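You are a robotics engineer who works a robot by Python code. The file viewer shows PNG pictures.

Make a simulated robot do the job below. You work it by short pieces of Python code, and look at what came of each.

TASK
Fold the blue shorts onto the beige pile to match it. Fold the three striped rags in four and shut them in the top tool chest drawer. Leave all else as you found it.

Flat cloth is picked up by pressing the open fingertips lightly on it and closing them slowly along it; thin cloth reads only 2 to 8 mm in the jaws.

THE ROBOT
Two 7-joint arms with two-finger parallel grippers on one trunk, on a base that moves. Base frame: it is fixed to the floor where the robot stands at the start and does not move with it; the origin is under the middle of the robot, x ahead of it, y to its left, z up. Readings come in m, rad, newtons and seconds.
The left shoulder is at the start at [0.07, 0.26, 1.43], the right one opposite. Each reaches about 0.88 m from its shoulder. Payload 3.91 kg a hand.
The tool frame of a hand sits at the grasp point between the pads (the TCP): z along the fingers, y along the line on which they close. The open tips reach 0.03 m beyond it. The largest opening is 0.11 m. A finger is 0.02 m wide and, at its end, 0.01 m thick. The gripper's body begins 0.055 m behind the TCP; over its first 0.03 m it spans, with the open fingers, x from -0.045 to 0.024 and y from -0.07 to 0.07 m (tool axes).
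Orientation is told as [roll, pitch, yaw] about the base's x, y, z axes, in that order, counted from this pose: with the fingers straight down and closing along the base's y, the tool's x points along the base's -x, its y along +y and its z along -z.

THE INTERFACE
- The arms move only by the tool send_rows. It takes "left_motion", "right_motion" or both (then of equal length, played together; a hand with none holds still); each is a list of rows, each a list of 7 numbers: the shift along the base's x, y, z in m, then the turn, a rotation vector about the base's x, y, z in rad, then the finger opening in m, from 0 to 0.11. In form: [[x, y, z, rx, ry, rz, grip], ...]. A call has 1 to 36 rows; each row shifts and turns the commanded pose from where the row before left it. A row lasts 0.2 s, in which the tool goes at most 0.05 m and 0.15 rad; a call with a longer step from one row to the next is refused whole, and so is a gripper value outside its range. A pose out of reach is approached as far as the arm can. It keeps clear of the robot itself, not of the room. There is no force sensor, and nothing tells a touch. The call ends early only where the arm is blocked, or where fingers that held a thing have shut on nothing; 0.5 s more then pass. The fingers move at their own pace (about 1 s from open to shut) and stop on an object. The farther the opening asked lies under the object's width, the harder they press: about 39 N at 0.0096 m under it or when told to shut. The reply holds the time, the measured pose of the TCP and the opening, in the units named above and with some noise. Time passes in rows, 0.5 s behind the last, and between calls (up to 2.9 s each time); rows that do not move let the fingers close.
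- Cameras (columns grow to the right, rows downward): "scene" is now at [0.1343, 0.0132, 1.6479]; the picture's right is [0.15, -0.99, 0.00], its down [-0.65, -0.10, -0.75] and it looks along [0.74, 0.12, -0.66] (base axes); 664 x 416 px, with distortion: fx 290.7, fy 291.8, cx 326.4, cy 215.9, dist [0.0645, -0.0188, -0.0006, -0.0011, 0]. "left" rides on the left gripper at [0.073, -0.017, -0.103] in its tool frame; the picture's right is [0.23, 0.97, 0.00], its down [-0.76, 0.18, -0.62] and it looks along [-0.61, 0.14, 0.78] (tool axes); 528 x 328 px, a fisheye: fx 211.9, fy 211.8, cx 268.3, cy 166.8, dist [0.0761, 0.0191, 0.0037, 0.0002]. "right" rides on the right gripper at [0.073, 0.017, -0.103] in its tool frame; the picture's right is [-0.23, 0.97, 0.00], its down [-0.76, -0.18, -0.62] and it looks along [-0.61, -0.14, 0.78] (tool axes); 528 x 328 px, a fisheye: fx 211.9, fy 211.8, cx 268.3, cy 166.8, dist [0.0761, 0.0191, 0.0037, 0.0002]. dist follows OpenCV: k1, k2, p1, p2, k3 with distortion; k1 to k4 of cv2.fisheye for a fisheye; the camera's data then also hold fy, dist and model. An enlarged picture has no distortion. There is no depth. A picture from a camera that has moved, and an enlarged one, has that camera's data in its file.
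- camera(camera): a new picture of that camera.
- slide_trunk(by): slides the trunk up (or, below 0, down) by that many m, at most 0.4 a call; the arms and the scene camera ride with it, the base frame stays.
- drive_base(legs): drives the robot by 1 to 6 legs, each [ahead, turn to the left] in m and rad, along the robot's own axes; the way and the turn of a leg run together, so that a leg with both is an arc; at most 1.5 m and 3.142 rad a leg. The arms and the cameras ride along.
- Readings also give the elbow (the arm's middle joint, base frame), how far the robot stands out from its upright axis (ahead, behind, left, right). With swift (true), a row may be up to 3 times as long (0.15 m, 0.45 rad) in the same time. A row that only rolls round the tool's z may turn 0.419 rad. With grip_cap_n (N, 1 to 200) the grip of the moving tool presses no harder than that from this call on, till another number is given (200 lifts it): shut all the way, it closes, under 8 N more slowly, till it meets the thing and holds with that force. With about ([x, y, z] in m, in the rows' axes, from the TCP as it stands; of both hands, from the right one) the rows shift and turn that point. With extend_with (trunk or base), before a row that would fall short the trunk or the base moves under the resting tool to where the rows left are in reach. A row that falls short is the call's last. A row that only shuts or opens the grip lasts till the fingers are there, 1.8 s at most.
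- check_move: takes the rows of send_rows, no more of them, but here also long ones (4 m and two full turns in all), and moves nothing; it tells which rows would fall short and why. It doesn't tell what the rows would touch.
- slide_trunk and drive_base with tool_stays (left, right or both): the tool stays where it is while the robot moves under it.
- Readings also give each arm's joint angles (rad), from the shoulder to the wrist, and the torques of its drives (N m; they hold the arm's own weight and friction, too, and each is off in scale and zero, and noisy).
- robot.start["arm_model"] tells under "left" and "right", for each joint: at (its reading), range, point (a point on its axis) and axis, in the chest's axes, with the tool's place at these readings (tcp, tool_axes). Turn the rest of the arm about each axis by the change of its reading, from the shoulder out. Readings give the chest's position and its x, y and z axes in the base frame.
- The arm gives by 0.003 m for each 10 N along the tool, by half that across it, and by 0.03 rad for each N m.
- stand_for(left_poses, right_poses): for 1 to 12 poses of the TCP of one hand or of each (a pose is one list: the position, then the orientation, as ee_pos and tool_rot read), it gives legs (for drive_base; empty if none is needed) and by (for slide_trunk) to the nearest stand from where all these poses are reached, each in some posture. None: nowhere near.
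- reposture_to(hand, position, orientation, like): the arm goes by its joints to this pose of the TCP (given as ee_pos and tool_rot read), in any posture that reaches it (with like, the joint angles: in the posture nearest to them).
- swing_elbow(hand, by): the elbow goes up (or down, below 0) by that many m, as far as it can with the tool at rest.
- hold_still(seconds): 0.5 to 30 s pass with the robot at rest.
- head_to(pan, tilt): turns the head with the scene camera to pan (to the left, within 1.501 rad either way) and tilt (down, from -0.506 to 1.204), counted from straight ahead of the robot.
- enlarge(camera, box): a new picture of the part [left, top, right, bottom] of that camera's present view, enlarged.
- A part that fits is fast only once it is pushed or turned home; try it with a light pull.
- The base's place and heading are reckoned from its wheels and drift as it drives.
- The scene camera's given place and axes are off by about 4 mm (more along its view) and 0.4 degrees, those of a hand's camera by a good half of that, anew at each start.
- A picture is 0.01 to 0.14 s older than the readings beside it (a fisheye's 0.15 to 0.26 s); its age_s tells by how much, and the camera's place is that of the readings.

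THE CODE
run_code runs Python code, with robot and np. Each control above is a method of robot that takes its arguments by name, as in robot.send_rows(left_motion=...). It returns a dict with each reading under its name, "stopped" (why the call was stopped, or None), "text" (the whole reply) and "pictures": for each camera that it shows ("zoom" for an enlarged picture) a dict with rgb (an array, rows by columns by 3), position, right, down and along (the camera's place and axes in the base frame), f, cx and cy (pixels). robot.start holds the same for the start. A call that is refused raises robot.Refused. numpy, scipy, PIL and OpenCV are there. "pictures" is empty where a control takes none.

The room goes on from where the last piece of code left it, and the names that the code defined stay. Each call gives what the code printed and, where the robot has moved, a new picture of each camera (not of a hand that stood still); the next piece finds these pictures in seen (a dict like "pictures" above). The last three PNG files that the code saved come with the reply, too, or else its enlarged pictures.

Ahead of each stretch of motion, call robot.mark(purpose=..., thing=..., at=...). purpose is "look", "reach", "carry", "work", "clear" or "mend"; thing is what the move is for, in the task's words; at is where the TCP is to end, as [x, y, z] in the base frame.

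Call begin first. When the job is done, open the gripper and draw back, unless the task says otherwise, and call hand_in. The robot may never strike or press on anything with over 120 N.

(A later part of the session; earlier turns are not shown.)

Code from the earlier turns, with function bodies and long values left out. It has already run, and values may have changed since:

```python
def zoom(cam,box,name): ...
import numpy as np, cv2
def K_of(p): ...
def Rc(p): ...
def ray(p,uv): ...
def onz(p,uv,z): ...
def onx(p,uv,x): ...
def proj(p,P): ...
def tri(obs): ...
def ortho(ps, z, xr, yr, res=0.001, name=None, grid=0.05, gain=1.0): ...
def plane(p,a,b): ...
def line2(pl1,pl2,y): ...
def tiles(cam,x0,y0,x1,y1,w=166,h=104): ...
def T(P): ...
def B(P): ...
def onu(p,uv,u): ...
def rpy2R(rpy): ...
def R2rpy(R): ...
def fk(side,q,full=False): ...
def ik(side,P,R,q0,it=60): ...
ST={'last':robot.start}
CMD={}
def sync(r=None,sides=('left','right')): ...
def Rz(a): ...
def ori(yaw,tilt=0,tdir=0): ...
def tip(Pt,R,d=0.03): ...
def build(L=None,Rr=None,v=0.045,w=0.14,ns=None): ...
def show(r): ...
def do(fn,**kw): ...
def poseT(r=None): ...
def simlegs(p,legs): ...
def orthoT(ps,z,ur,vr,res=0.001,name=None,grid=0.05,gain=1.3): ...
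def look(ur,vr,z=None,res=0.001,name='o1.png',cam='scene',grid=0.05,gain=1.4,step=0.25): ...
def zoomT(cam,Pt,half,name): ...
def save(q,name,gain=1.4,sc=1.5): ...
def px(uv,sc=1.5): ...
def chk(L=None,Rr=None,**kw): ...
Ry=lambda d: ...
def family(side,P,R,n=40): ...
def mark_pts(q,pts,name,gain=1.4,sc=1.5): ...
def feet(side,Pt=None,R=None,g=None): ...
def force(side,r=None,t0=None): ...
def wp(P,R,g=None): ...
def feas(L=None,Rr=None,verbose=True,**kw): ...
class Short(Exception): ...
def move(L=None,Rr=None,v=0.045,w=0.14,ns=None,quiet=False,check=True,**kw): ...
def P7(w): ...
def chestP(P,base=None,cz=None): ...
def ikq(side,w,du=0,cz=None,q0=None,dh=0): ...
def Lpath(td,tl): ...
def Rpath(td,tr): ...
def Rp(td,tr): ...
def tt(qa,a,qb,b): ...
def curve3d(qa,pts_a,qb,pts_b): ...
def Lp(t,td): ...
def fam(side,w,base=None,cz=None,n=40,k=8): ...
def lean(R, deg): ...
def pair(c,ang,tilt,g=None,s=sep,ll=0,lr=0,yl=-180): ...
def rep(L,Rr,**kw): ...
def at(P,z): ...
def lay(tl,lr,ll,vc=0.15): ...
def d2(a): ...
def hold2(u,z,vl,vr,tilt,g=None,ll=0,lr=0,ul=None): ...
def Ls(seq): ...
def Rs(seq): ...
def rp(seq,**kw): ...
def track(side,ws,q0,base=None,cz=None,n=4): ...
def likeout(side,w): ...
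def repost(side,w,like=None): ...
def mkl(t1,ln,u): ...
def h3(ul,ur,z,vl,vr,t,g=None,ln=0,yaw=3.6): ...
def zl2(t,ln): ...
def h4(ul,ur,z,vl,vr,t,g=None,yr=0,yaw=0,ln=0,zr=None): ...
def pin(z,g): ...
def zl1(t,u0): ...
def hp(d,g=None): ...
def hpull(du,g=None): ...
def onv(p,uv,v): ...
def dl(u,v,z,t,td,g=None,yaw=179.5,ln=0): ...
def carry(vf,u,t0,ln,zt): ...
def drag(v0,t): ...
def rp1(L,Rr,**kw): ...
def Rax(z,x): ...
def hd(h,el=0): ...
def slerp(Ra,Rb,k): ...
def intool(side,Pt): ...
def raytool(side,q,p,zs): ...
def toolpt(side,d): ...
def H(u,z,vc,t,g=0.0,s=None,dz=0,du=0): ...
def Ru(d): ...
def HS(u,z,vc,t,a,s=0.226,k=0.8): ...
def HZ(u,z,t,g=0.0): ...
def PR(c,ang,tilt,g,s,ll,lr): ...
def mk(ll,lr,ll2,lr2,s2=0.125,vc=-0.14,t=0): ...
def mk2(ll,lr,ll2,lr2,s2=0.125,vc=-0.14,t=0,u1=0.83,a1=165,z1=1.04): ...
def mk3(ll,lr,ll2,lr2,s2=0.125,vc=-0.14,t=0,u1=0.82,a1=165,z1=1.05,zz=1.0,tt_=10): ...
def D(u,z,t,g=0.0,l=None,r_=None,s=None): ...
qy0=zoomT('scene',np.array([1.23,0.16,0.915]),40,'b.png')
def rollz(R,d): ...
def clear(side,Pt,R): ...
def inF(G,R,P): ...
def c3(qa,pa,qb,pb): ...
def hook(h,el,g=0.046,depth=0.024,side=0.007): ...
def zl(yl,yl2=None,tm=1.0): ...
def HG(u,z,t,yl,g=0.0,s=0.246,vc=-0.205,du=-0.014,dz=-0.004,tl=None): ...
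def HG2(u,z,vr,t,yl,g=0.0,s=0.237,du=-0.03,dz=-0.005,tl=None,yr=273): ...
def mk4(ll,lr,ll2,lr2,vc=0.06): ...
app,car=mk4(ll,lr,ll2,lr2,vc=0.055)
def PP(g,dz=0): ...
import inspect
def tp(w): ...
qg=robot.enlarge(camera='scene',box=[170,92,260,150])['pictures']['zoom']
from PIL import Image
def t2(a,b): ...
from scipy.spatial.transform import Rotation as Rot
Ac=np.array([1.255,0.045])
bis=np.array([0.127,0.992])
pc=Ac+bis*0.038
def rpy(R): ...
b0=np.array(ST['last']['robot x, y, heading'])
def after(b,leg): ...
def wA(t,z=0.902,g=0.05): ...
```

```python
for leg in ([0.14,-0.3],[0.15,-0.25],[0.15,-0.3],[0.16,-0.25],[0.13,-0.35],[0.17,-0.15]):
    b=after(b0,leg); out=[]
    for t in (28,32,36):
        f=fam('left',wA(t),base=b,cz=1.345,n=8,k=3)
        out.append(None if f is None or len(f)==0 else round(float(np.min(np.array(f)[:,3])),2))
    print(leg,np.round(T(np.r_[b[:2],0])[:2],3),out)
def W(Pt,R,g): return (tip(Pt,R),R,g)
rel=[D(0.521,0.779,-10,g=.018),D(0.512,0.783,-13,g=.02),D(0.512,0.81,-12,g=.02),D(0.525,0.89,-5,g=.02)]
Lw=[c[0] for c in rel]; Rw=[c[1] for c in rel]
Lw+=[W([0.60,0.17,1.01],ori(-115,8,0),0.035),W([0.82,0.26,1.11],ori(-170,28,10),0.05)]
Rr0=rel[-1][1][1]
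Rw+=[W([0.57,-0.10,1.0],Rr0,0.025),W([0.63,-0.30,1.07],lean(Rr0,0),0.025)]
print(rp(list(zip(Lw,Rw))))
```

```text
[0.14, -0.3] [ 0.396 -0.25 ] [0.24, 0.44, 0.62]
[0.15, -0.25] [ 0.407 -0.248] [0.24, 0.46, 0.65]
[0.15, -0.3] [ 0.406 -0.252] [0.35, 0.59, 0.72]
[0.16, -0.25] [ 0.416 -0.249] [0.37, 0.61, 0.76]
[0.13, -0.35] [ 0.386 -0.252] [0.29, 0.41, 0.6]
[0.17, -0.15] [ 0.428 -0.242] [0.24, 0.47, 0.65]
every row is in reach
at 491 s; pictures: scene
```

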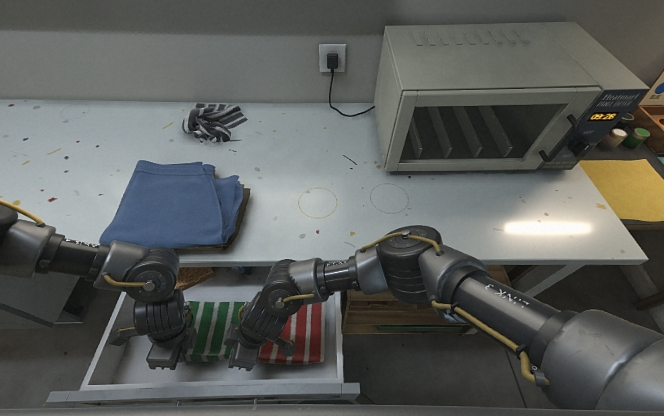

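```python
robot.mark(purpose="clear",thing="green striped rag",at=[float(x) for x in Lw[4][0]])
r=move(Lw[:3],Rw[:3],v=0.02,w=0.1,quiet=True)
r=move(Lw[3:5],Rw[3:5],v=0.04,w=0.13)
ql_base=robot.camera(camera='left')['pictures']['left']; qr_base=robot.camera(camera='right')['pictures']['right']
```

```text
t=494.6 stopped=None base=[0.2966, -0.1762, 0.186] chestz=1.347
 left tipT=[0.5991 0.1696 1.0089] err=[-0.0007 -0.0004 -0.0011] gap=0.0350 q=[ 1.73  1.25 -2.    2.45 -1.3  -0.3   0.73] elbowT=[0.47 0.38 1.36]
 right tipT=[ 0.5698 -0.1014  0.9998] err=[ 0.     -0.0014 -0.0002] gap=0.0232 q=[ 1.31 -0.01 -1.6   2.   -1.15 -0.36  1.9 ] elbowT=[ 0.69 -0.45  1.25]
at 495 s; pictures: scene, right, left
```

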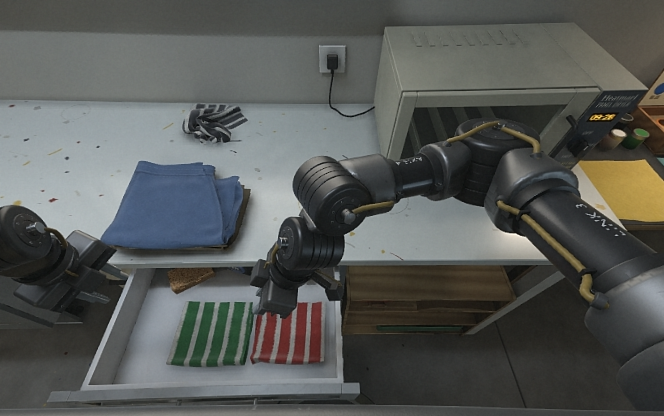

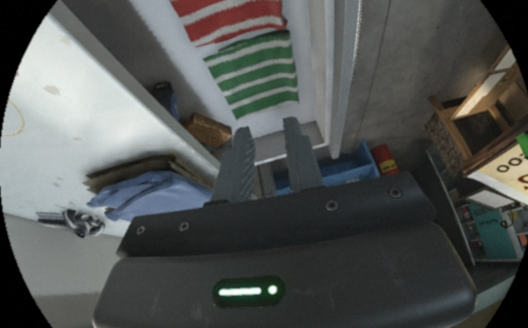

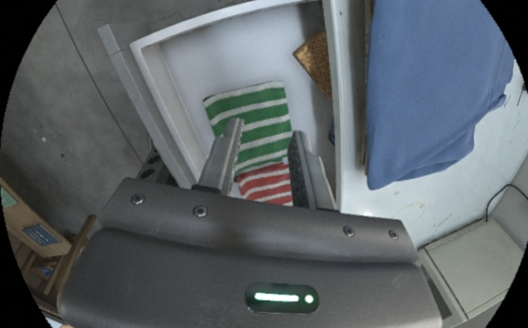

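```python
a=robot.enlarge(camera='scene',box=[150,270,340,385])
b=robot.enlarge(camera='right',box=[160,0,320,130])
look((0.46,0.74),(-0.27,0.27),z=0.775,res=0.0006,name='o1.png')
```

```text
at 495 s; pictures: o1.png
```

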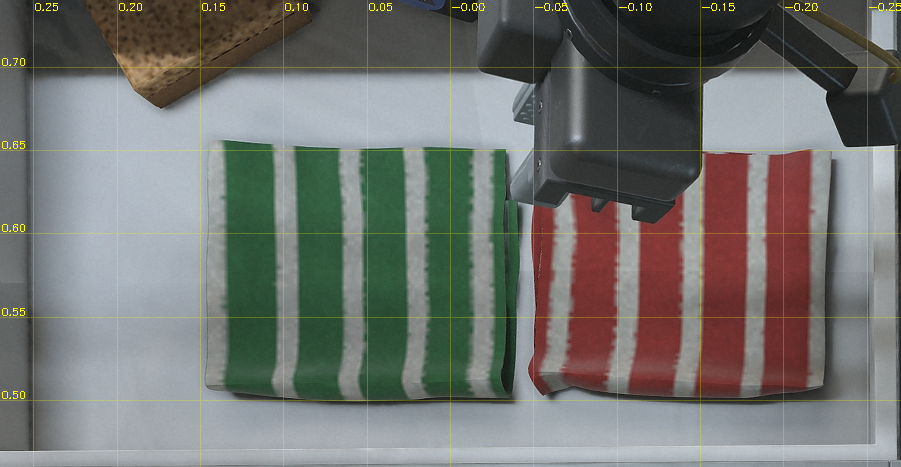

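```python
qs=robot.camera(camera='scene')['pictures']['scene']
def bright(rgb,g=0.55,k=1.1,sc=2):
    im=np.clip((rgb.astype(float)/255)**g*255*k,0,255).astype(np.uint8)
    return Image.fromarray(im).resize((int(im.shape[1]*sc),int(im.shape[0]*sc)),Image.LANCZOS)
bright(qs['rgb']).save('b1.png'); bright(ql_base['rgb']).save('b2.png')
z=robot.enlarge(camera='scene',box=[300,330,560,416])['pictures']['zoom']
for zz_ in (0,0.1,0.2,0.3): print(zz_,np.round(T(onz(z,(z['rgb'].shape[1]*0.4,z['rgb'].shape[0]*0.88),zz_)),3))
```

```text
0 [ 0.442 -0.562  0.   ]
0.1 [ 0.438 -0.54   0.1  ]
0.2 [ 0.434 -0.519  0.2  ]
0.3 [ 0.43  -0.497  0.3  ]
at 495 s; pictures: b1.png, b2.png
```

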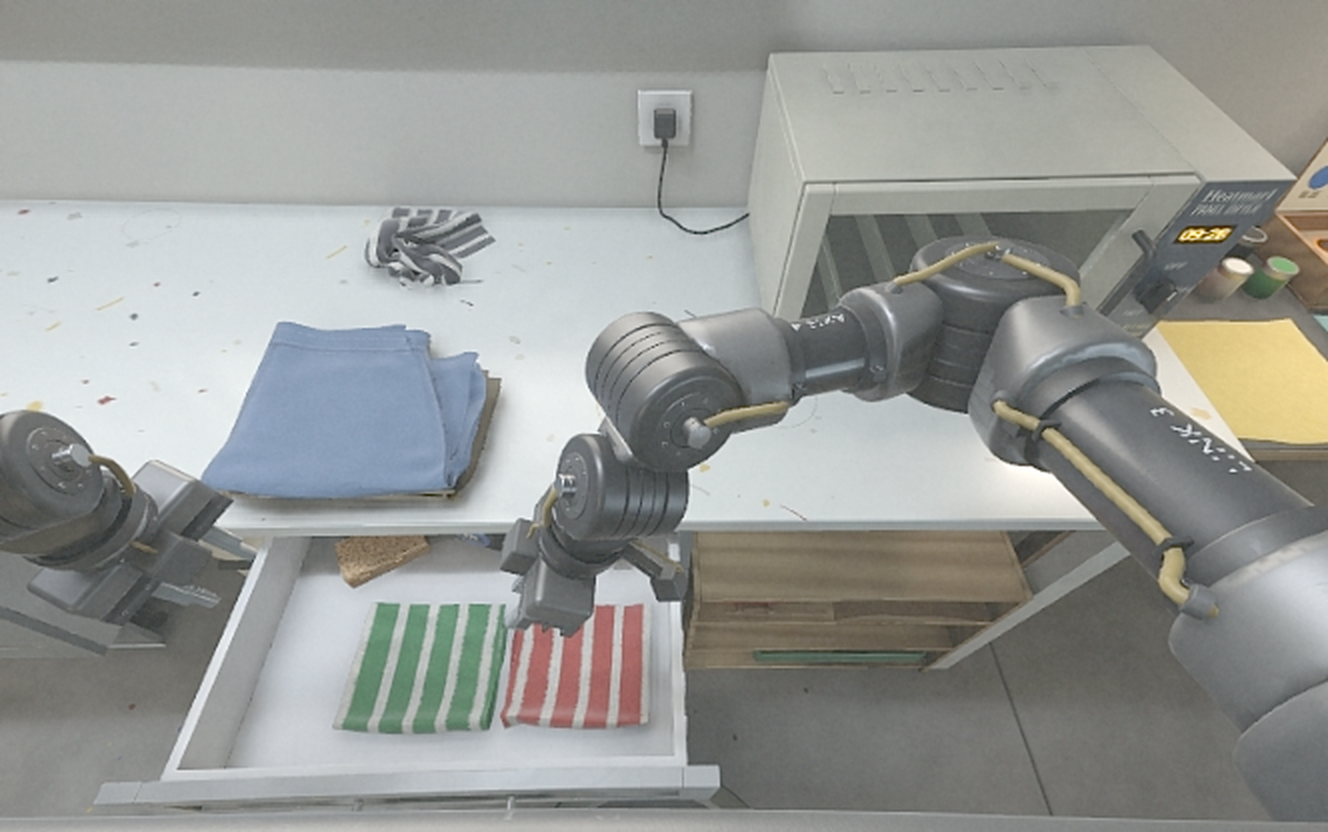

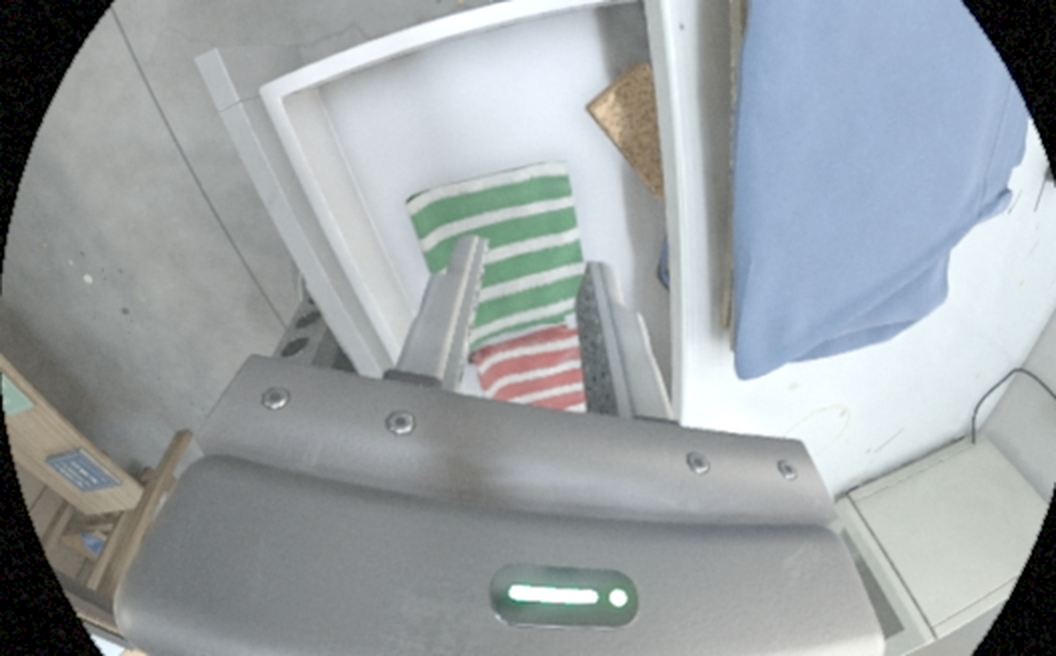

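```python
import cv2
Kf=np.array([[211.9,0,268.3],[0,211.8,166.8],[0,0,1]]); Df=np.array([0.0761,0.0191,0.0037,0.0002])
def fray(uv):
    x=(uv[0]-268.3)/211.9; y=(uv[1]-166.8)/211.8; td=np.hypot(x,y); th=td
    for _ in range(30): th=td/(1+Df[0]*th**2+Df[1]*th**4+Df[2]*th**6+Df[3]*th**8)
    return np.array([np.sin(th)*x/td,np.sin(th)*y/td,np.cos(th)])
P,R,_=car[3][0]
C=P+R@np.array([0.073,-0.017,-0.103]); M=R@np.array([[0.23,0.97,0],[-0.76,0.18,-0.62],[-0.61,0.14,0.78]]).T
for uv in [(2,152),(60,132),(128,112),(5,195),(70,165),(130,140),(12,232),(70,190),(130,155),(25,255),(108,188)]:
    d=M@fray(uv); a=T(C); b=T(C+d); dd=b-a
    print(uv,[np.round(a+dd*((v_-a[1])/dd[1]),3) for v_ in (-0.15,-0.229)])
```

```text
(2, 152) [array([-0.067, -0.15 ,  0.818]), array([-0.243, -0.229,  0.722])]
(60, 132) [array([-0.002, -0.15 ,  0.636]), array([-0.162, -0.229,  0.494])]
(128, 112) [array([ 0.102, -0.15 ,  0.34 ]), array([-0.031, -0.229,  0.125])]
(5, 195) [array([ 0.134, -0.15 ,  0.958]), array([ 0.008, -0.229,  0.897])]
(70, 165) [array([ 0.194, -0.15 ,  0.8  ]), array([ 0.083, -0.229,  0.699])]
(130, 140) [array([ 0.267, -0.15 ,  0.601]), array([ 0.174, -0.229,  0.45 ])]
(12, 232) [array([ 0.245, -0.15 ,  1.033]), array([ 0.147, -0.229,  0.99 ])]
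(70, 190) [array([ 0.27 , -0.15 ,  0.888]), array([ 0.178, -0.229,  0.809])]
(130, 155) [array([ 0.32 , -0.15 ,  0.693]), array([ 0.24 , -0.229,  0.565])]
(25, 255) [array([ 0.31 , -0.15 ,  1.063]), array([ 0.228, -0.229,  1.028])]
(108, 188) [array([ 0.35 , -0.15 ,  0.851]), array([ 0.278, -0.229,  0.763])]
at 495 s; pictures: none, as the robot has not moved
```

```python
Rk=ori(-187,32,-7)
robot.mark(purpose="reach",thing="grey striped rag",at=[float(x) for x in wA(32)[0]])
r=move(Lw[5:],Rw[5:],v=0.045,w=0.14)
legG=[0.15,-0.3]
r=do('drive_base',legs=[legG])
print(r['stopped'],poseT())
```

```text
t=496.8 stopped=None base=[0.2966, -0.1762, 0.186] chestz=1.345
 left tipT=[0.8199 0.2605 1.1089] err=[-0.0002  0.0005 -0.0011] gap=0.0484 q=[ 1.89  1.18 -1.9   1.87 -1.18 -0.26 -0.76] elbowT=[0.49 0.37 1.39]
 right tipT=[ 0.6303 -0.2999  1.0693] err=[ 0.0002  0.0002 -0.0007] gap=0.0232 q=[ 1.46  0.58 -1.47  2.3  -1.16 -0.02  1.72] elbowT=[ 0.66 -0.67  1.31]
t=498.9 stopped=None base=[0.4386, -0.1695, -0.093] chestz=1.345
 left tipT=[1.0787 0.0615 1.1095] err=[0. 0. 0.] gap=0.0484 q=[ 1.89  1.18 -1.9   1.87 -1.18 -0.26 -0.75] elbowT=[0.8  0.26 1.39]
 right tipT=[ 0.7398 -0.4235  1.07  ] err=[0. 0. 0.] gap=0.0232 q=[ 1.46  0.58 -1.47  2.3  -1.16 -0.03  1.72] elbowT=[ 0.66 -0.79  1.31]
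None [ 0.3989 -0.2489 -0.282 ]
at 499 s; pictures: scene, right, left
```

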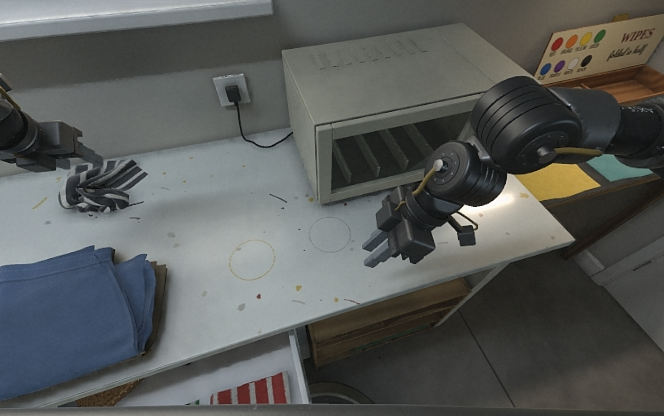

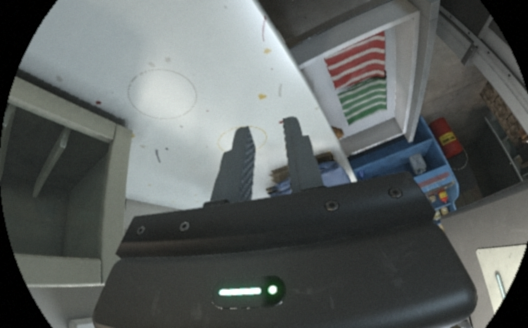

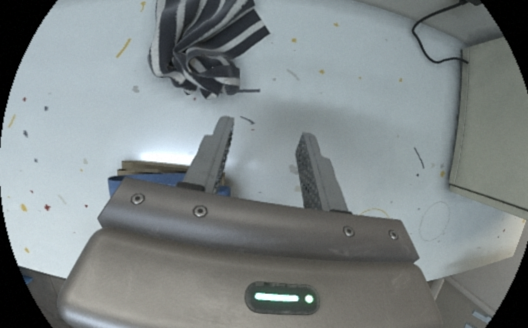

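```python
qa=robot.enlarge(camera='left',box=[135,0,295,110])['pictures']['zoom']
qb=robot.enlarge(camera='scene',box=[50,145,160,222])['pictures']['zoom']
save(qa,'a.png'); save(qb,'b.png')
```

```text
at 499 s; pictures: a.png, b.png
```

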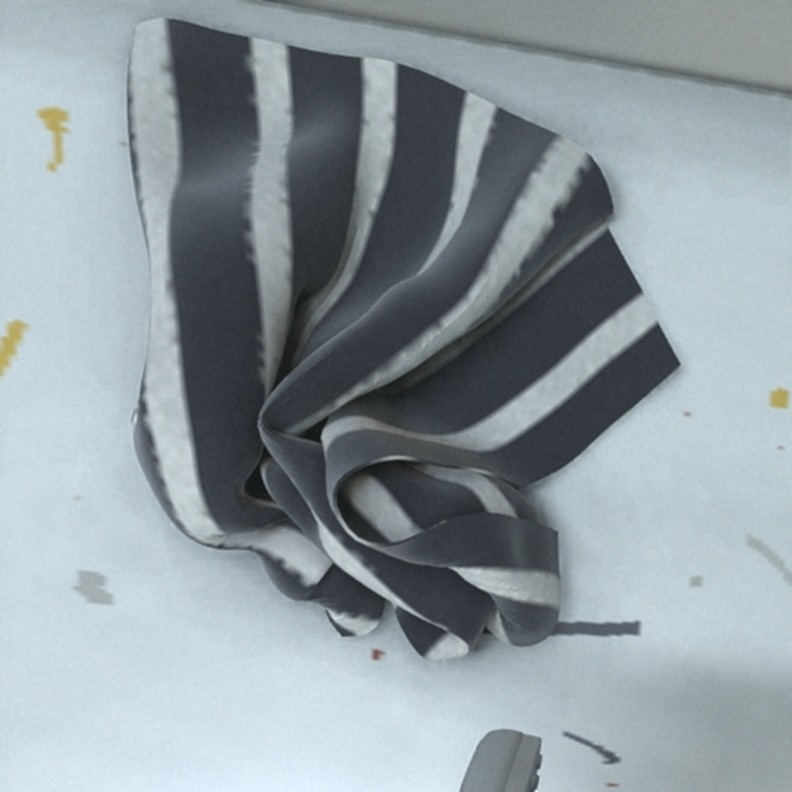

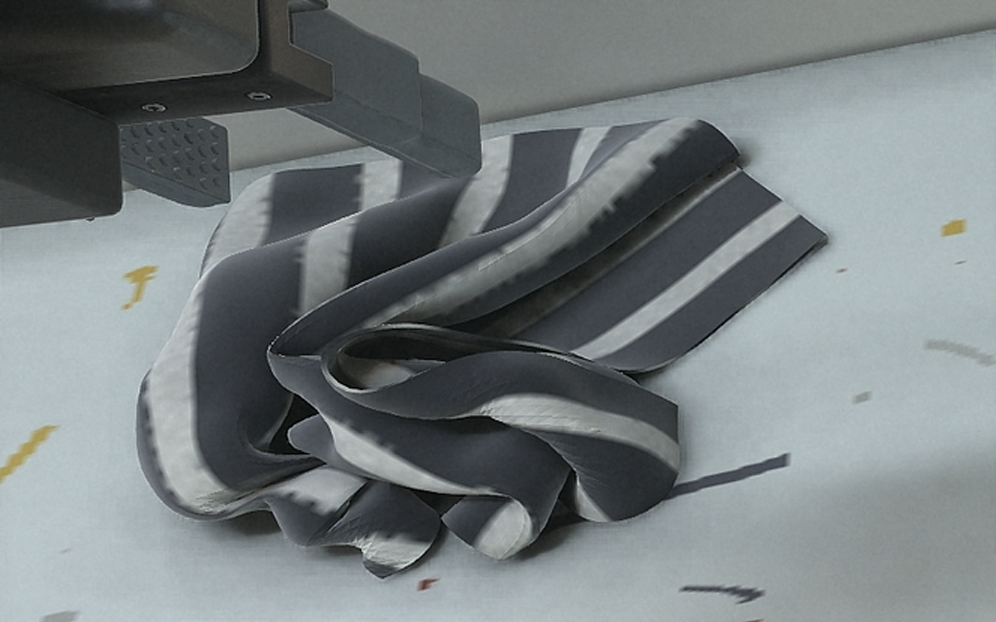

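```python
print('A',tt(qa,(681,364),qb,(829,240)))
print('B',tt(qa,(557,531),qb,(678,405)))
print('N',tt(qa,(343,636),qb,(383,578)))
print('fleck',tt(qa,(378,654),qb,(428,585)))
print('yellow',tt(qa,(779,398),qb,(953,227)))
print('stripe end near B',tt(qa,(558,590),qb,(679,455)))
print('le',tt(qa,(607,228),qb,(741,168)))
for nm,p in dict(A=(681,364),se=(565,468),le=(607,228),roll=(510,300),B=(557,531)).items():
    print(nm,np.round(T(onz(qa,px(p),0.901)),4))
```

```text
[1.25   0.049  0.9017] miss 0.0082
A [1.25   0.049  0.9017]
[1.1797 0.0937 0.9053] miss 0.0083
B [1.1797 0.0937 0.9053]
[1.1278 0.1769 0.9084] miss 0.0055
N [1.1278 0.1769 0.9084]
[1.1226 0.1638 0.9064] miss 0.0053
fleck [1.1226 0.1638 0.9064]
[1.2445 0.0067 0.9003] miss 0.0098
yellow [1.2445 0.0067 0.9003]
[1.157  0.0919 0.9047] miss 0.0081
stripe end near B [1.157  0.0919 0.9047]
[1.2927 0.0813 0.9048] miss 0.0111
le [1.2927 0.0813 0.9048]
A [1.2471 0.052  0.901 ]
se [1.2026 0.0957 0.901 ]
le [1.2904 0.0853 0.901 ]
roll [1.2601 0.121  0.901 ]
B [1.1784 0.0974 0.901 ]
at 499 s; pictures: none, as the robot has not moved
```

```python
Ac=np.array([1.248,0.051]); ya=5
cd=np.array([-np.sin(np.radians(ya)),np.cos(np.radians(ya))]); ld=np.array([cd[1],-cd[0]])
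Rk=ori(-180+ya,32,ya)
pc=Ac+cd*0.036+ld*0.008
w1=W([pc[0]-0.07,pc[1]-0.012,1.03],Rk,0.048); w2=W([pc[0]-0.012,pc[1],0.935],Rk,0.048); w3=W([pc[0],pc[1],0.902],Rk,0.048)
print(pc); print(feas([w1,w2,w3],None))
print(np.round(track('left',[w1,w2,w3],ST['last']['left_joint angles']),2))
```

```text
[1.2528 0.0876]
True
[[ 1.56  0.99 -1.78  1.4  -0.94 -0.35 -0.86  0.3   0.56 -0.01  0.  ]
 [ 1.26  0.79 -1.55  0.87 -0.76 -0.26 -1.21  0.34  0.51 -0.09  0.  ]
 [ 1.18  0.69 -1.44  0.63 -0.71 -0.22 -1.37  0.36  0.48 -0.12  0.  ]]
at 499 s; pictures: scene
```

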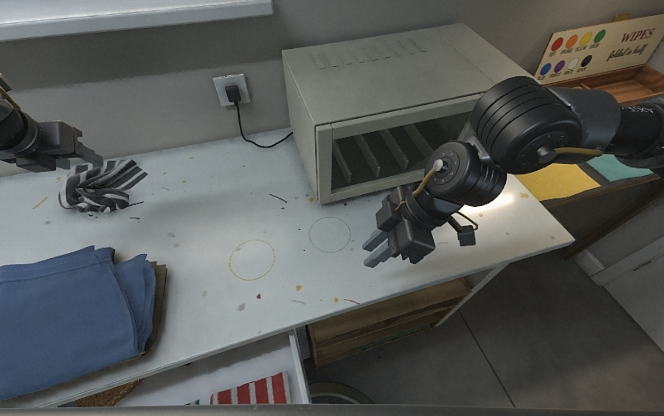

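```python
Rk=ori(-180+ya,30,ya)
w1=W([pc[0]-0.07,pc[1]-0.012,1.03],Rk,0.05); w2=W([pc[0]-0.010,pc[1],0.935],Rk,0.05)
robot.mark(purpose="reach",thing="grey striped rag",at=[float(x) for x in W([pc[0],pc[1],0.902],Rk,0.05)[0]])
r=move([w1,w2],None,v=0.04,w=0.12)
qa=robot.enlarge(camera='left',box=[180,40,360,200])['pictures']['zoom']
qb=robot.enlarge(camera='scene',box=[50,125,170,222])['pictures']['zoom']
save(qa,'a.png'); save(qb,'b.png')
```

```text
t=501.4 stopped=None base=[0.4386, -0.1695, -0.093] chestz=1.345
 left tipT=[1.2456 0.086  0.9345] err=[ 0.0031 -0.001  -0.0005] gap=0.0484 q=[ 1.4   0.74 -1.94  0.83 -0.68 -0.06 -0.99] elbowT=[0.89 0.12 1.28]
 right tipT=[ 0.7405 -0.4246  1.0694] err=[ 0.001  -0.0009 -0.0006] gap=0.0232 q=[ 1.46  0.58 -1.47  2.3  -1.16 -0.03  1.72] elbowT=[ 0.66 -0.79  1.31]
at 501 s; pictures: scene, left, a.png, b.png
```

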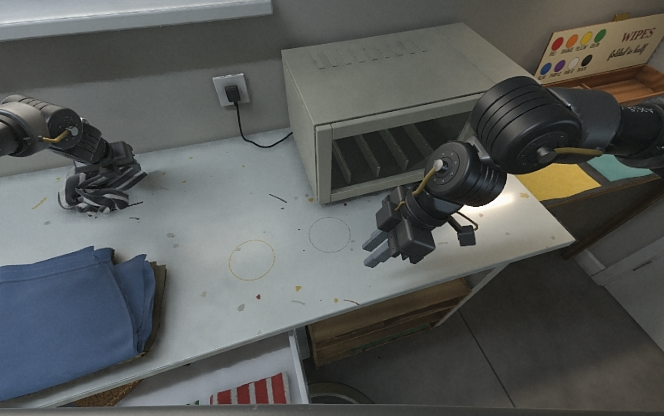

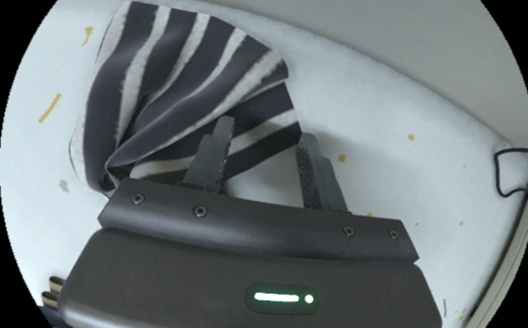

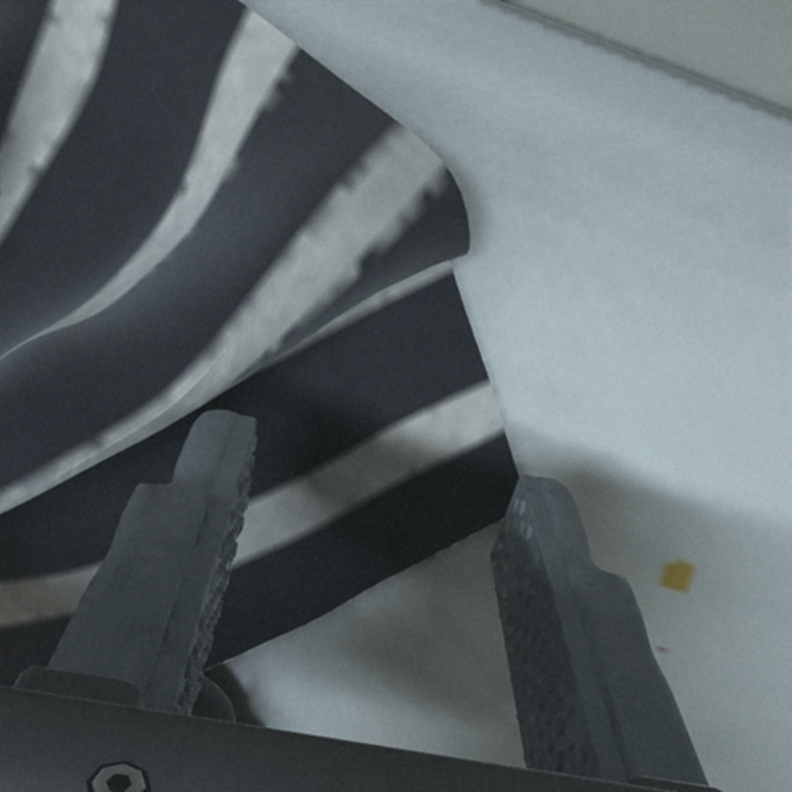

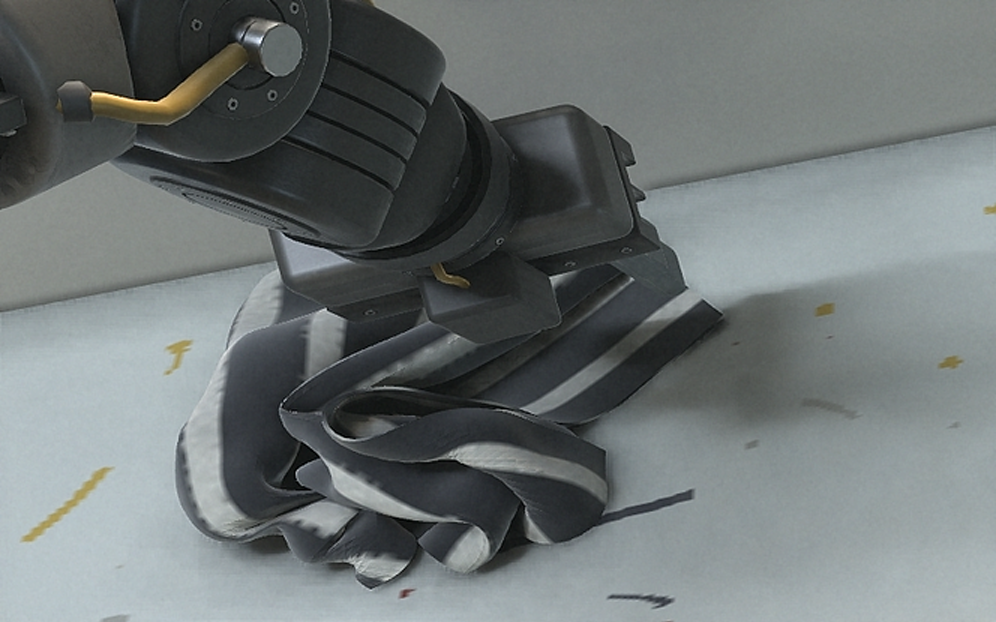

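```python
for nm,p in dict(A=(530,505),se=(215,662),le=(453,262),roll=(250,378),roll2=(100,460)).items():
    print(nm,np.round(T(onz(qa,px(p),0.901)),4),np.round(T(onz(qa,px(p),0.912)),4))
def footpts(pc,g=0.05,z=0.901):
    pts=[]
    for s in (-1,1):
        for a_ in (0,0.01):
            for b_ in (-0.012,0.006):
                q=pc+cd*s*(g/2+a_)+ld*b_
                pts.append(B([q[0],q[1],z]))
    return pts
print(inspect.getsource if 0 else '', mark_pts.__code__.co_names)
try:
    mark_pts(qa,[T(p) for p in footpts(pc)],'a.png')
except Exception as e: print(e)
```

```text
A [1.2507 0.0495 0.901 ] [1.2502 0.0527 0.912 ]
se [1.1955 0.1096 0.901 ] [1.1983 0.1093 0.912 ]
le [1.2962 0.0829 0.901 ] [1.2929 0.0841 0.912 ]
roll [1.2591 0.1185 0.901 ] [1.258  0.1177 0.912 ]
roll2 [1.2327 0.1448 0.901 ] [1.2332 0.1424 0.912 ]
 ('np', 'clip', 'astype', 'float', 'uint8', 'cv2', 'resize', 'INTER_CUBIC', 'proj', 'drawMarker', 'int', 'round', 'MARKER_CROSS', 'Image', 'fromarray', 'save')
at 501 s; pictures: a.png
```

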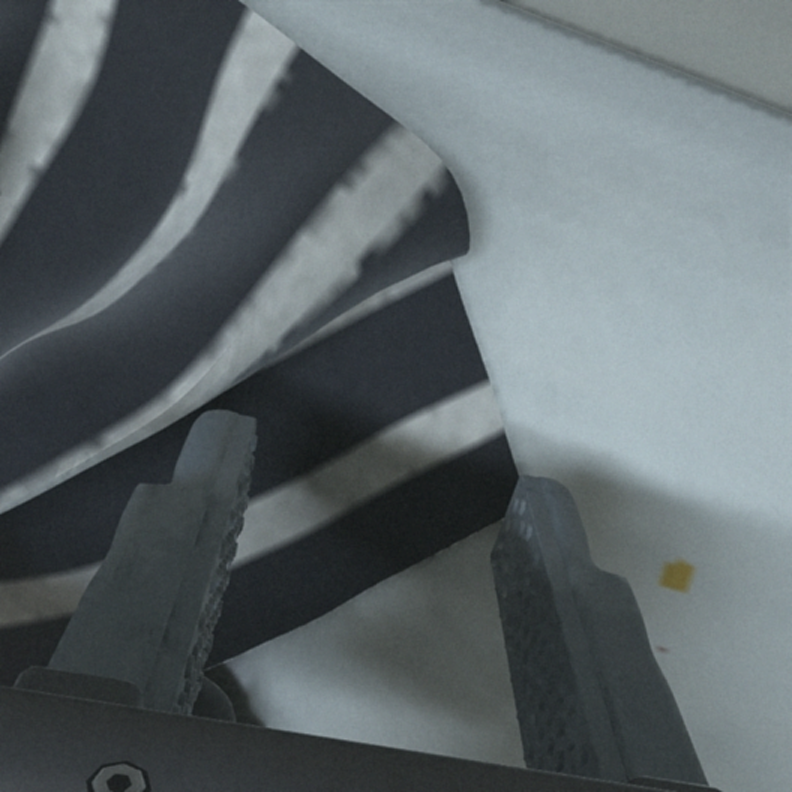

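```python
mark_pts(qa,footpts(pc),'a.png')
```

```text
at 501 s; pictures: a.png
```

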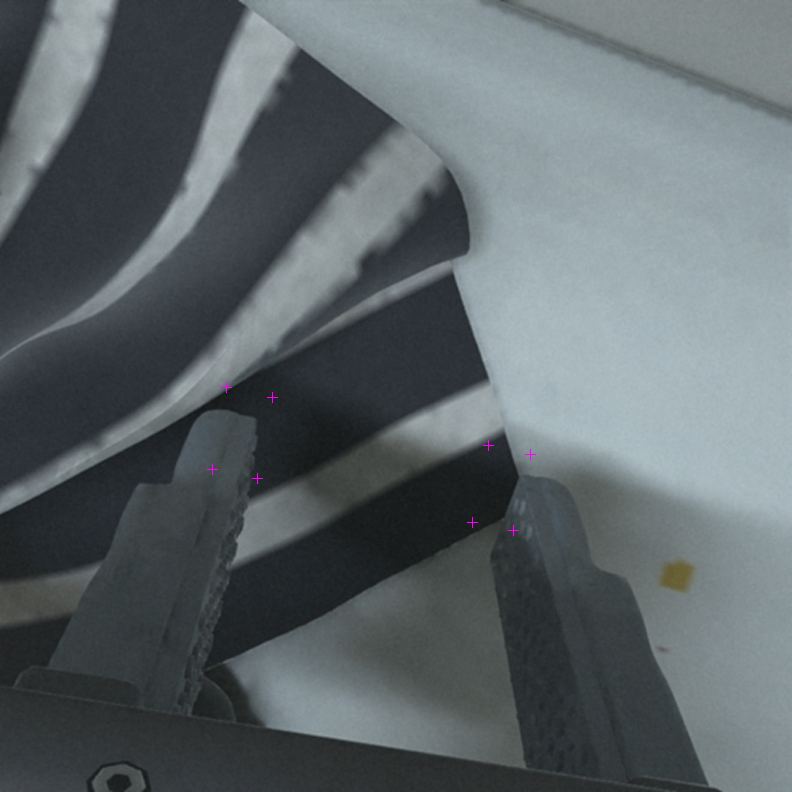

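```python
pc2=pc+np.array([0.001,0.002])
r=move([W([pc2[0],pc2[1],0.912],Rk,0.05),W([pc2[0],pc2[1],0.9018],Rk,0.05)],None,v=0.015,w=0.1)
qa=robot.enlarge(camera='left',box=[180,40,360,200])['pictures']['zoom']; save(qa,'a.png')
```

```text
t=502.4 stopped=None base=[0.4386, -0.1695, -0.093] chestz=1.345
 left tipT=[1.2567 0.0877 0.9061] err=[ 0.0031 -0.0013  0.0042] gap=0.0484 q=[ 1.32  0.65 -1.95  0.61 -0.62  0.04 -1.03] elbowT=[0.89 0.09 1.25]
 right tipT=[ 0.7391 -0.425   1.0699] err=[-0.0004 -0.0016 -0.0001] gap=0.0232 q=[ 1.46  0.58 -1.47  2.3  -1.16 -0.03  1.72] elbowT=[ 0.66 -0.79  1.31]
at 502 s; pictures: scene, left, a.png
```

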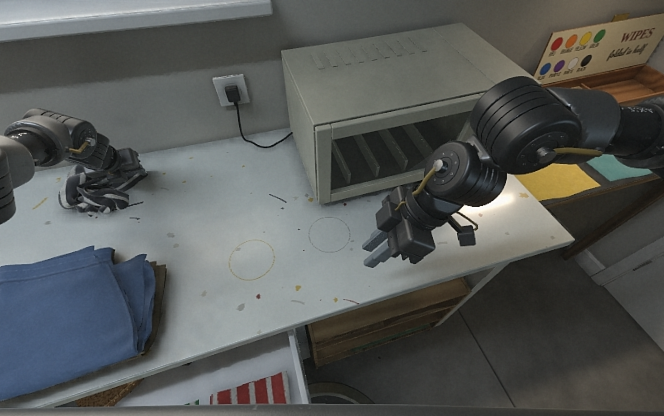

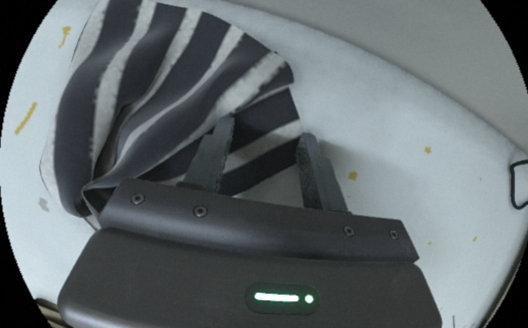

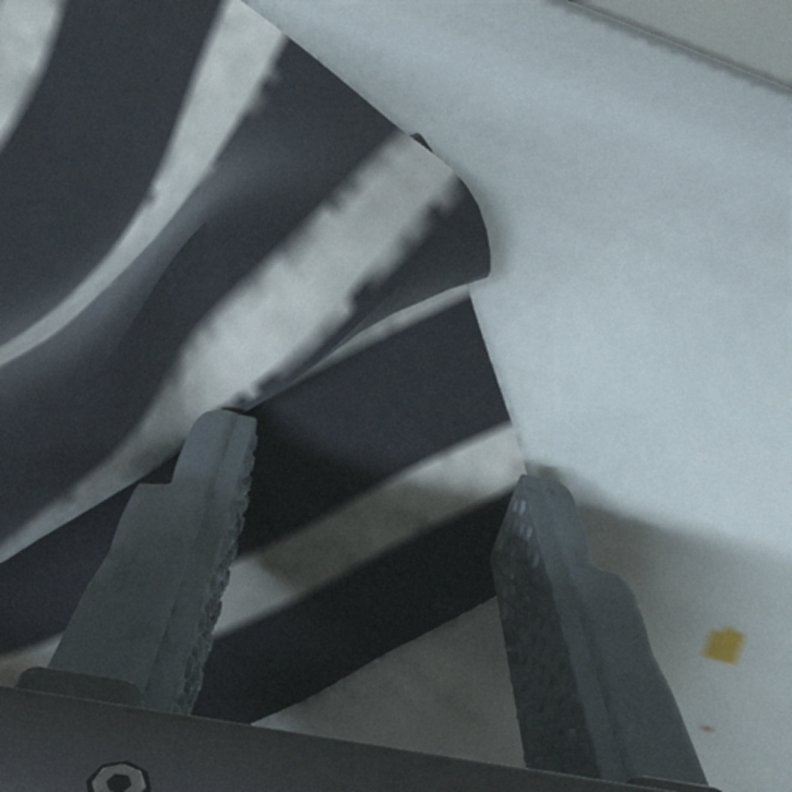

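```python
r=move([W([pc2[0],pc2[1],0.9022],Rk,g) for g in (0.033,0.016,0.0)],None,v=0.015,w=0.1)
qa=robot.enlarge(camera='left',box=[180,40,360,200])['pictures']['zoom']; save(qa,'a.png')
```

```text
t=509.1 stopped=None base=[0.4386, -0.1695, -0.093] chestz=1.345
 left tipT=[1.2568 0.0875 0.9062] err=[ 0.0032 -0.0014  0.0039] gap=0.0025 q=[ 1.32  0.65 -1.95  0.63 -0.62  0.03 -1.03] elbowT=[0.89 0.09 1.26]
 right tipT=[ 0.7396 -0.4248  1.0698] err=[ 0.0001 -0.0013 -0.0002] gap=0.0232 q=[ 1.46  0.58 -1.47  2.3  -1.16 -0.03  1.72] elbowT=[ 0.66 -0.79  1.31]
at 509 s; pictures: scene, left, a.png
```

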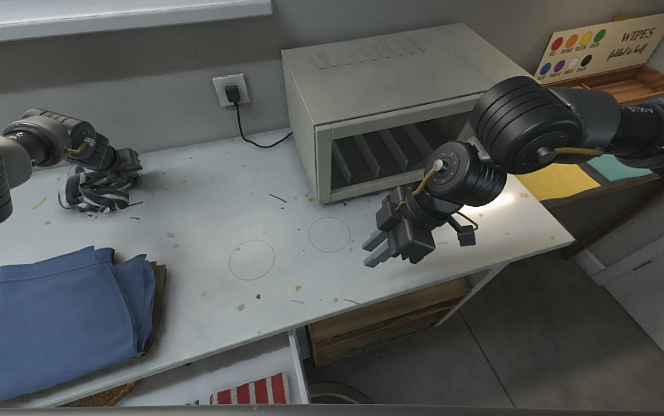

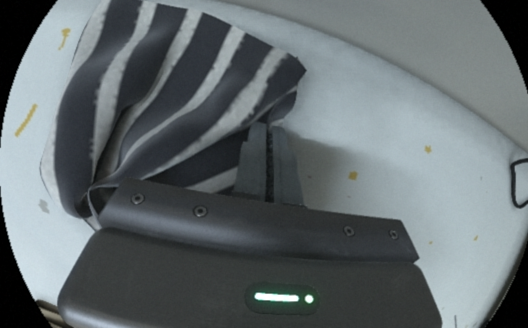

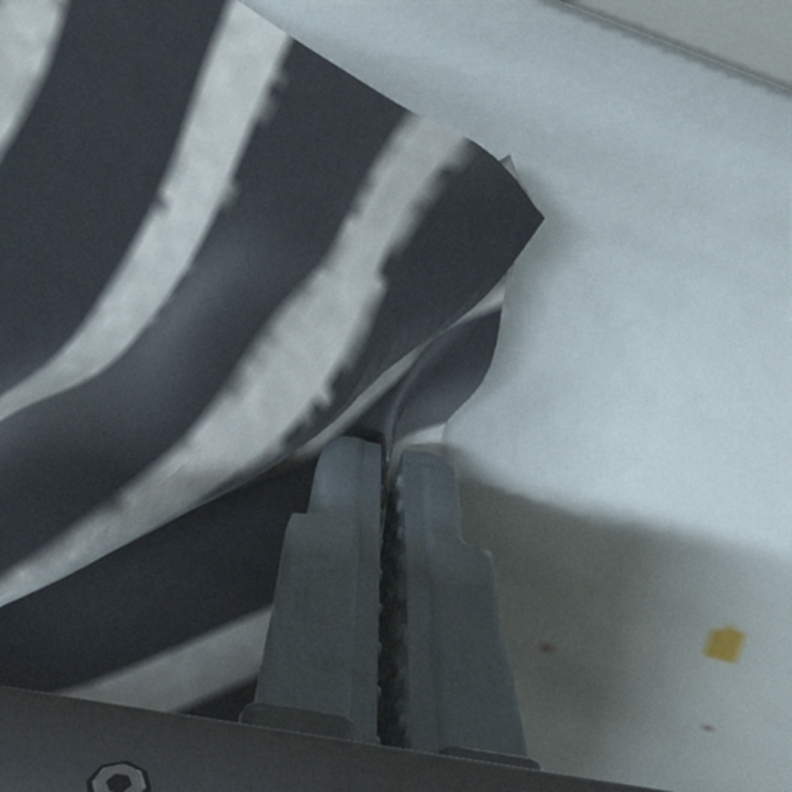

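```python
lw=[W([1.24,0.075,0.98],ori(-175,30,5),0),W([1.19,0.02,1.13],ori(-160,28,0),0),W([1.11,-0.10,1.28],ori(-132,24,-10),0),W([1.02,-0.26,1.375],ori(-106,20,-16),0)]
ok=feas(lw,None); print(ok)
if ok:
    robot.mark(purpose="carry",thing="grey striped rag",at=[float(x) for x in lw[-1][0]])
    r=move(lw,None,v=0.035,w=0.12)
```

```text
True
t=513.6 stopped=None base=[0.4385, -0.1695, -0.093] chestz=1.345
 left tipT=[ 1.0214 -0.2623  1.3752] err=[ 0.0018 -0.002   0.0002] gap=0.0025 q=[ 2.47  0.26 -2.1   1.5  -1.24  0.56  1.2 ] elbowT=[ 0.8  -0.02  1.63]
 right tipT=[ 0.7401 -0.4255  1.0695] err=[ 0.0007 -0.0019 -0.0005] gap=0.0232 q=[ 1.46  0.58 -1.47  2.3  -1.17 -0.03  1.72] elbowT=[ 0.66 -0.79  1.31]
at 514 s; pictures: scene, left
```

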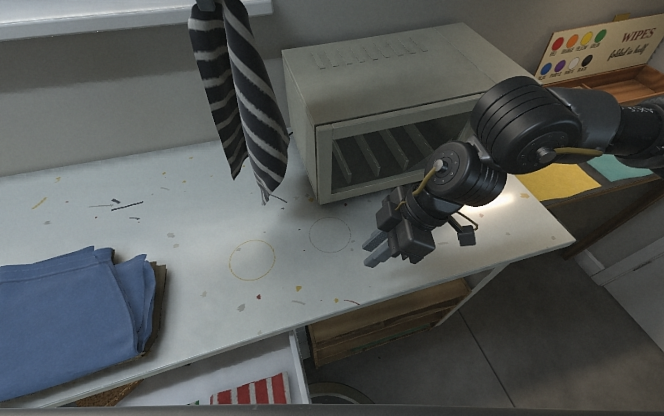

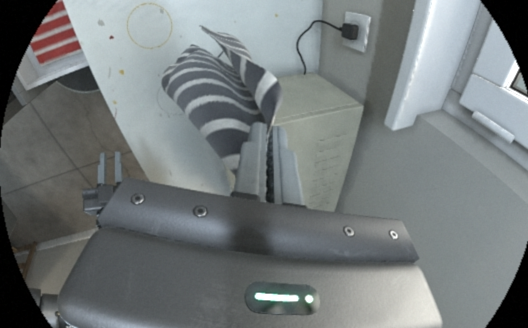

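```python
r=do('drive_base',legs=[[-0.148,0.295]])
print(r['stopped'],poseT())
qs=robot.enlarge(camera='scene',box=[130,0,360,230])['pictures']['zoom']; save(qs,'s.png')
ql=robot.enlarge(camera='left',box=[140,0,340,200])['pictures']['zoom']; save(ql,'l.png')
```

```text
t=519.4 stopped=None base=[0.2929, -0.1773, 0.187] chestz=1.345
 left tipT=[ 0.8573 -0.0678  1.3743] err=[0. 0. 0.] gap=0.0025 q=[ 2.47  0.26 -2.1   1.5  -1.24  0.56  1.2 ] elbowT=[0.57 0.1  1.63]
 right tipT=[ 0.632  -0.3032  1.069 ] err=[0. 0. 0.] gap=0.0232 q=[ 1.46  0.58 -1.47  2.3  -1.17 -0.03  1.72] elbowT=[ 0.65 -0.67  1.31]
None [ 0.2544 -0.2292 -0.002 ]
at 521 s; pictures: scene, right, left, s.png, l.png
```

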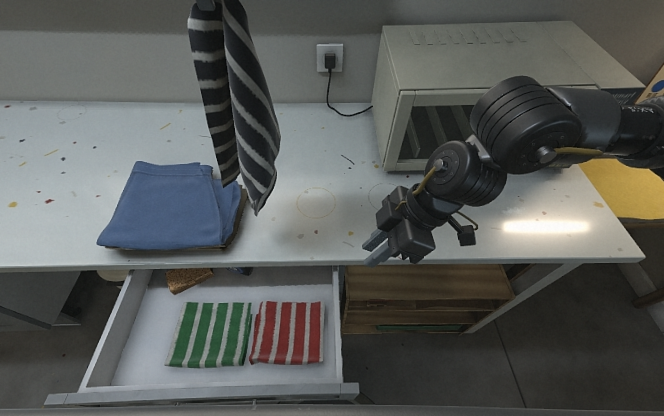

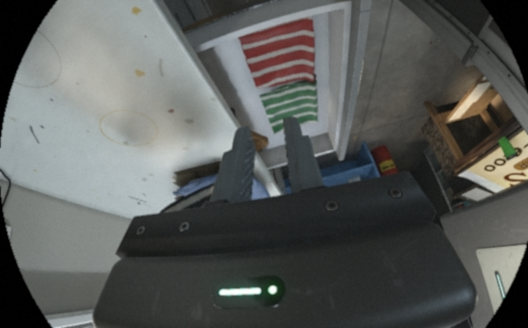

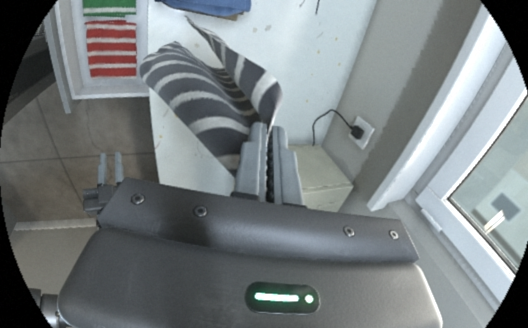

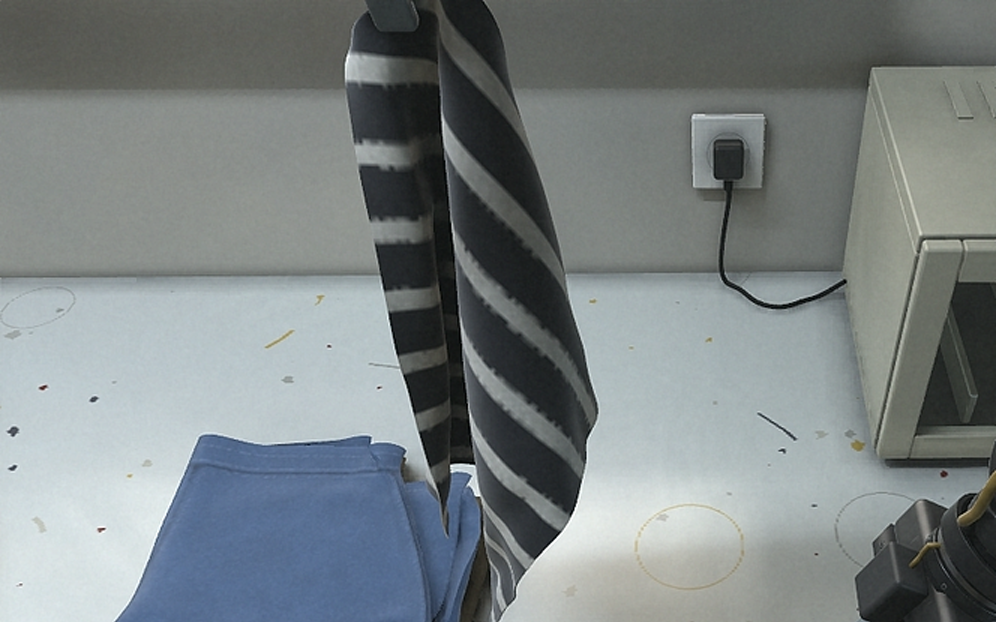

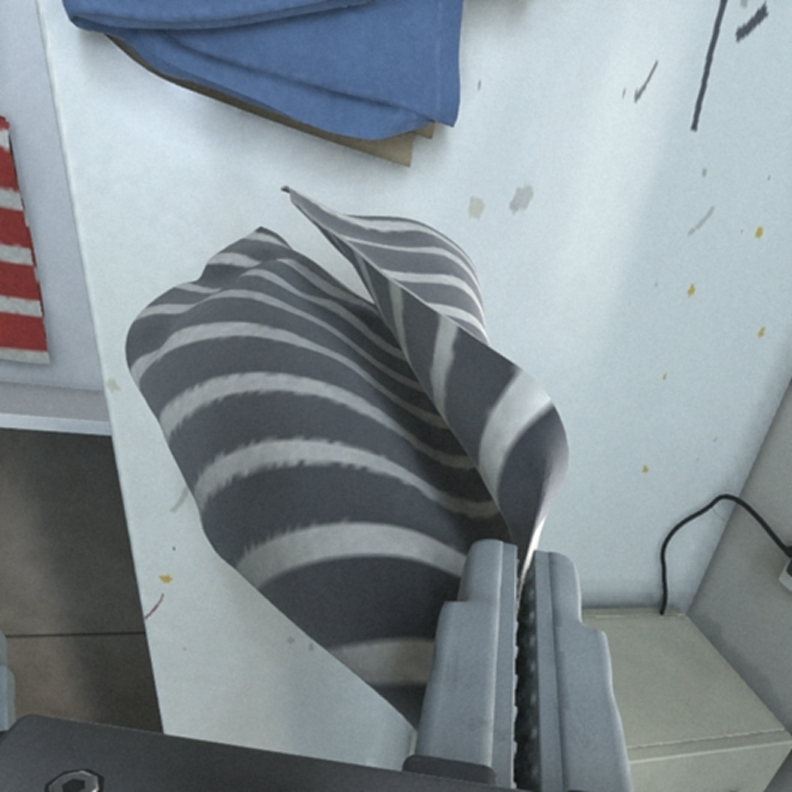

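```python
print(hd(90,-10), hd(45,0))
Rp=Rax(hd(85,-12),[0,0,-1])
print(np.round(Rp,2))
wpre=W([0.83,-0.26,1.12],Rp,0.025)
print(np.round(track('right',[wpre],ST['last']['right_joint angles']),2))
for h in (45,70,90,110,130):
    Rq=Rax(hd(h,-12),[0,0,-1]); d=np.array(hd(h,0))
    w_=W([0.86-0.03*np.cos(np.radians(h)),-0.12-0.03*np.sin(np.radians(h)),1.12],Rq,0.025)
    print(h,np.round(track('right',[wpre,w_],ST['last']['right_joint angles'])[-1],2))
print(feas(None,[wpre]))
```

```text
[ 0.      0.9848 -0.1736] [0.7071 0.7071 0.    ]
[[ 0.02 -0.99 -0.1 ]
 [-0.21 -0.1   0.97]
 [-0.98  0.   -0.21]]
[[ 1.07  0.65 -1.23  1.61 -0.49  0.44  1.01  0.35 -0.47 -0.14  0.  ]]
45 [ 0.81  0.33 -1.19  1.92 -0.02 -0.74  0.89  0.34 -0.35 -0.25  0.  ]
70 [ 0.99  0.42 -1.19  1.68 -0.37 -0.08  1.07  0.37 -0.39 -0.19  0.  ]
90 [ 1.16  0.35 -1.27  1.3  -0.55  0.49  0.96  0.41 -0.36 -0.14  0.  ]
110 [ 1.38  0.06 -1.65  0.65 -0.62  1.22  0.77  0.44 -0.25 -0.07  0.  ]
130 [ 1.34 -0.22 -1.95  0.06 -0.    1.88  1.22  0.42 -0.15 -0.1   4.84]
True
at 524 s; pictures: scene
```

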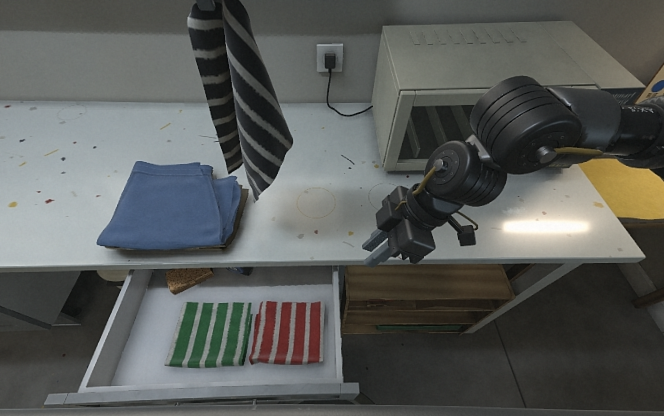

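```python
wpre=W([0.83,-0.27,1.12],Rp,0.025)
robot.mark(purpose="reach",thing="grey striped rag",at=[float(x) for x in W([0.86,-0.14,1.12],Rp,0.025)[0]])
r=move(None,[wpre],v=0.04,w=0.13)
qs=robot.enlarge(camera='scene',box=[150,0,380,230])['pictures']['zoom']; save(qs,'s.png')
qr=robot.enlarge(camera='right',box=[120,0,400,220])['pictures']['zoom']; save(qr,'r.png')
ql=robot.enlarge(camera='left',box=[140,0,340,200])['pictures']['zoom']; save(ql,'l.png')
```

```text
t=527.2 stopped=None base=[0.2929, -0.1772, 0.187] chestz=1.345
 left tipT=[ 0.8565 -0.0668  1.3747] err=[-0.001   0.0008  0.0004] gap=0.0025 q=[ 2.47  0.26 -2.1   1.5  -1.24  0.56  1.2 ] elbowT=[0.57 0.1  1.63]
 right tipT=[ 0.8292 -0.2694  1.1208] err=[-0.0009  0.0004  0.0007] gap=0.0232 q=[ 1.07  0.67 -1.23  1.62 -0.49  0.45  1.01] elbowT=[ 0.6 -0.7  1.2]
at 529 s; pictures: scene, right, s.png, r.png, l.png
```

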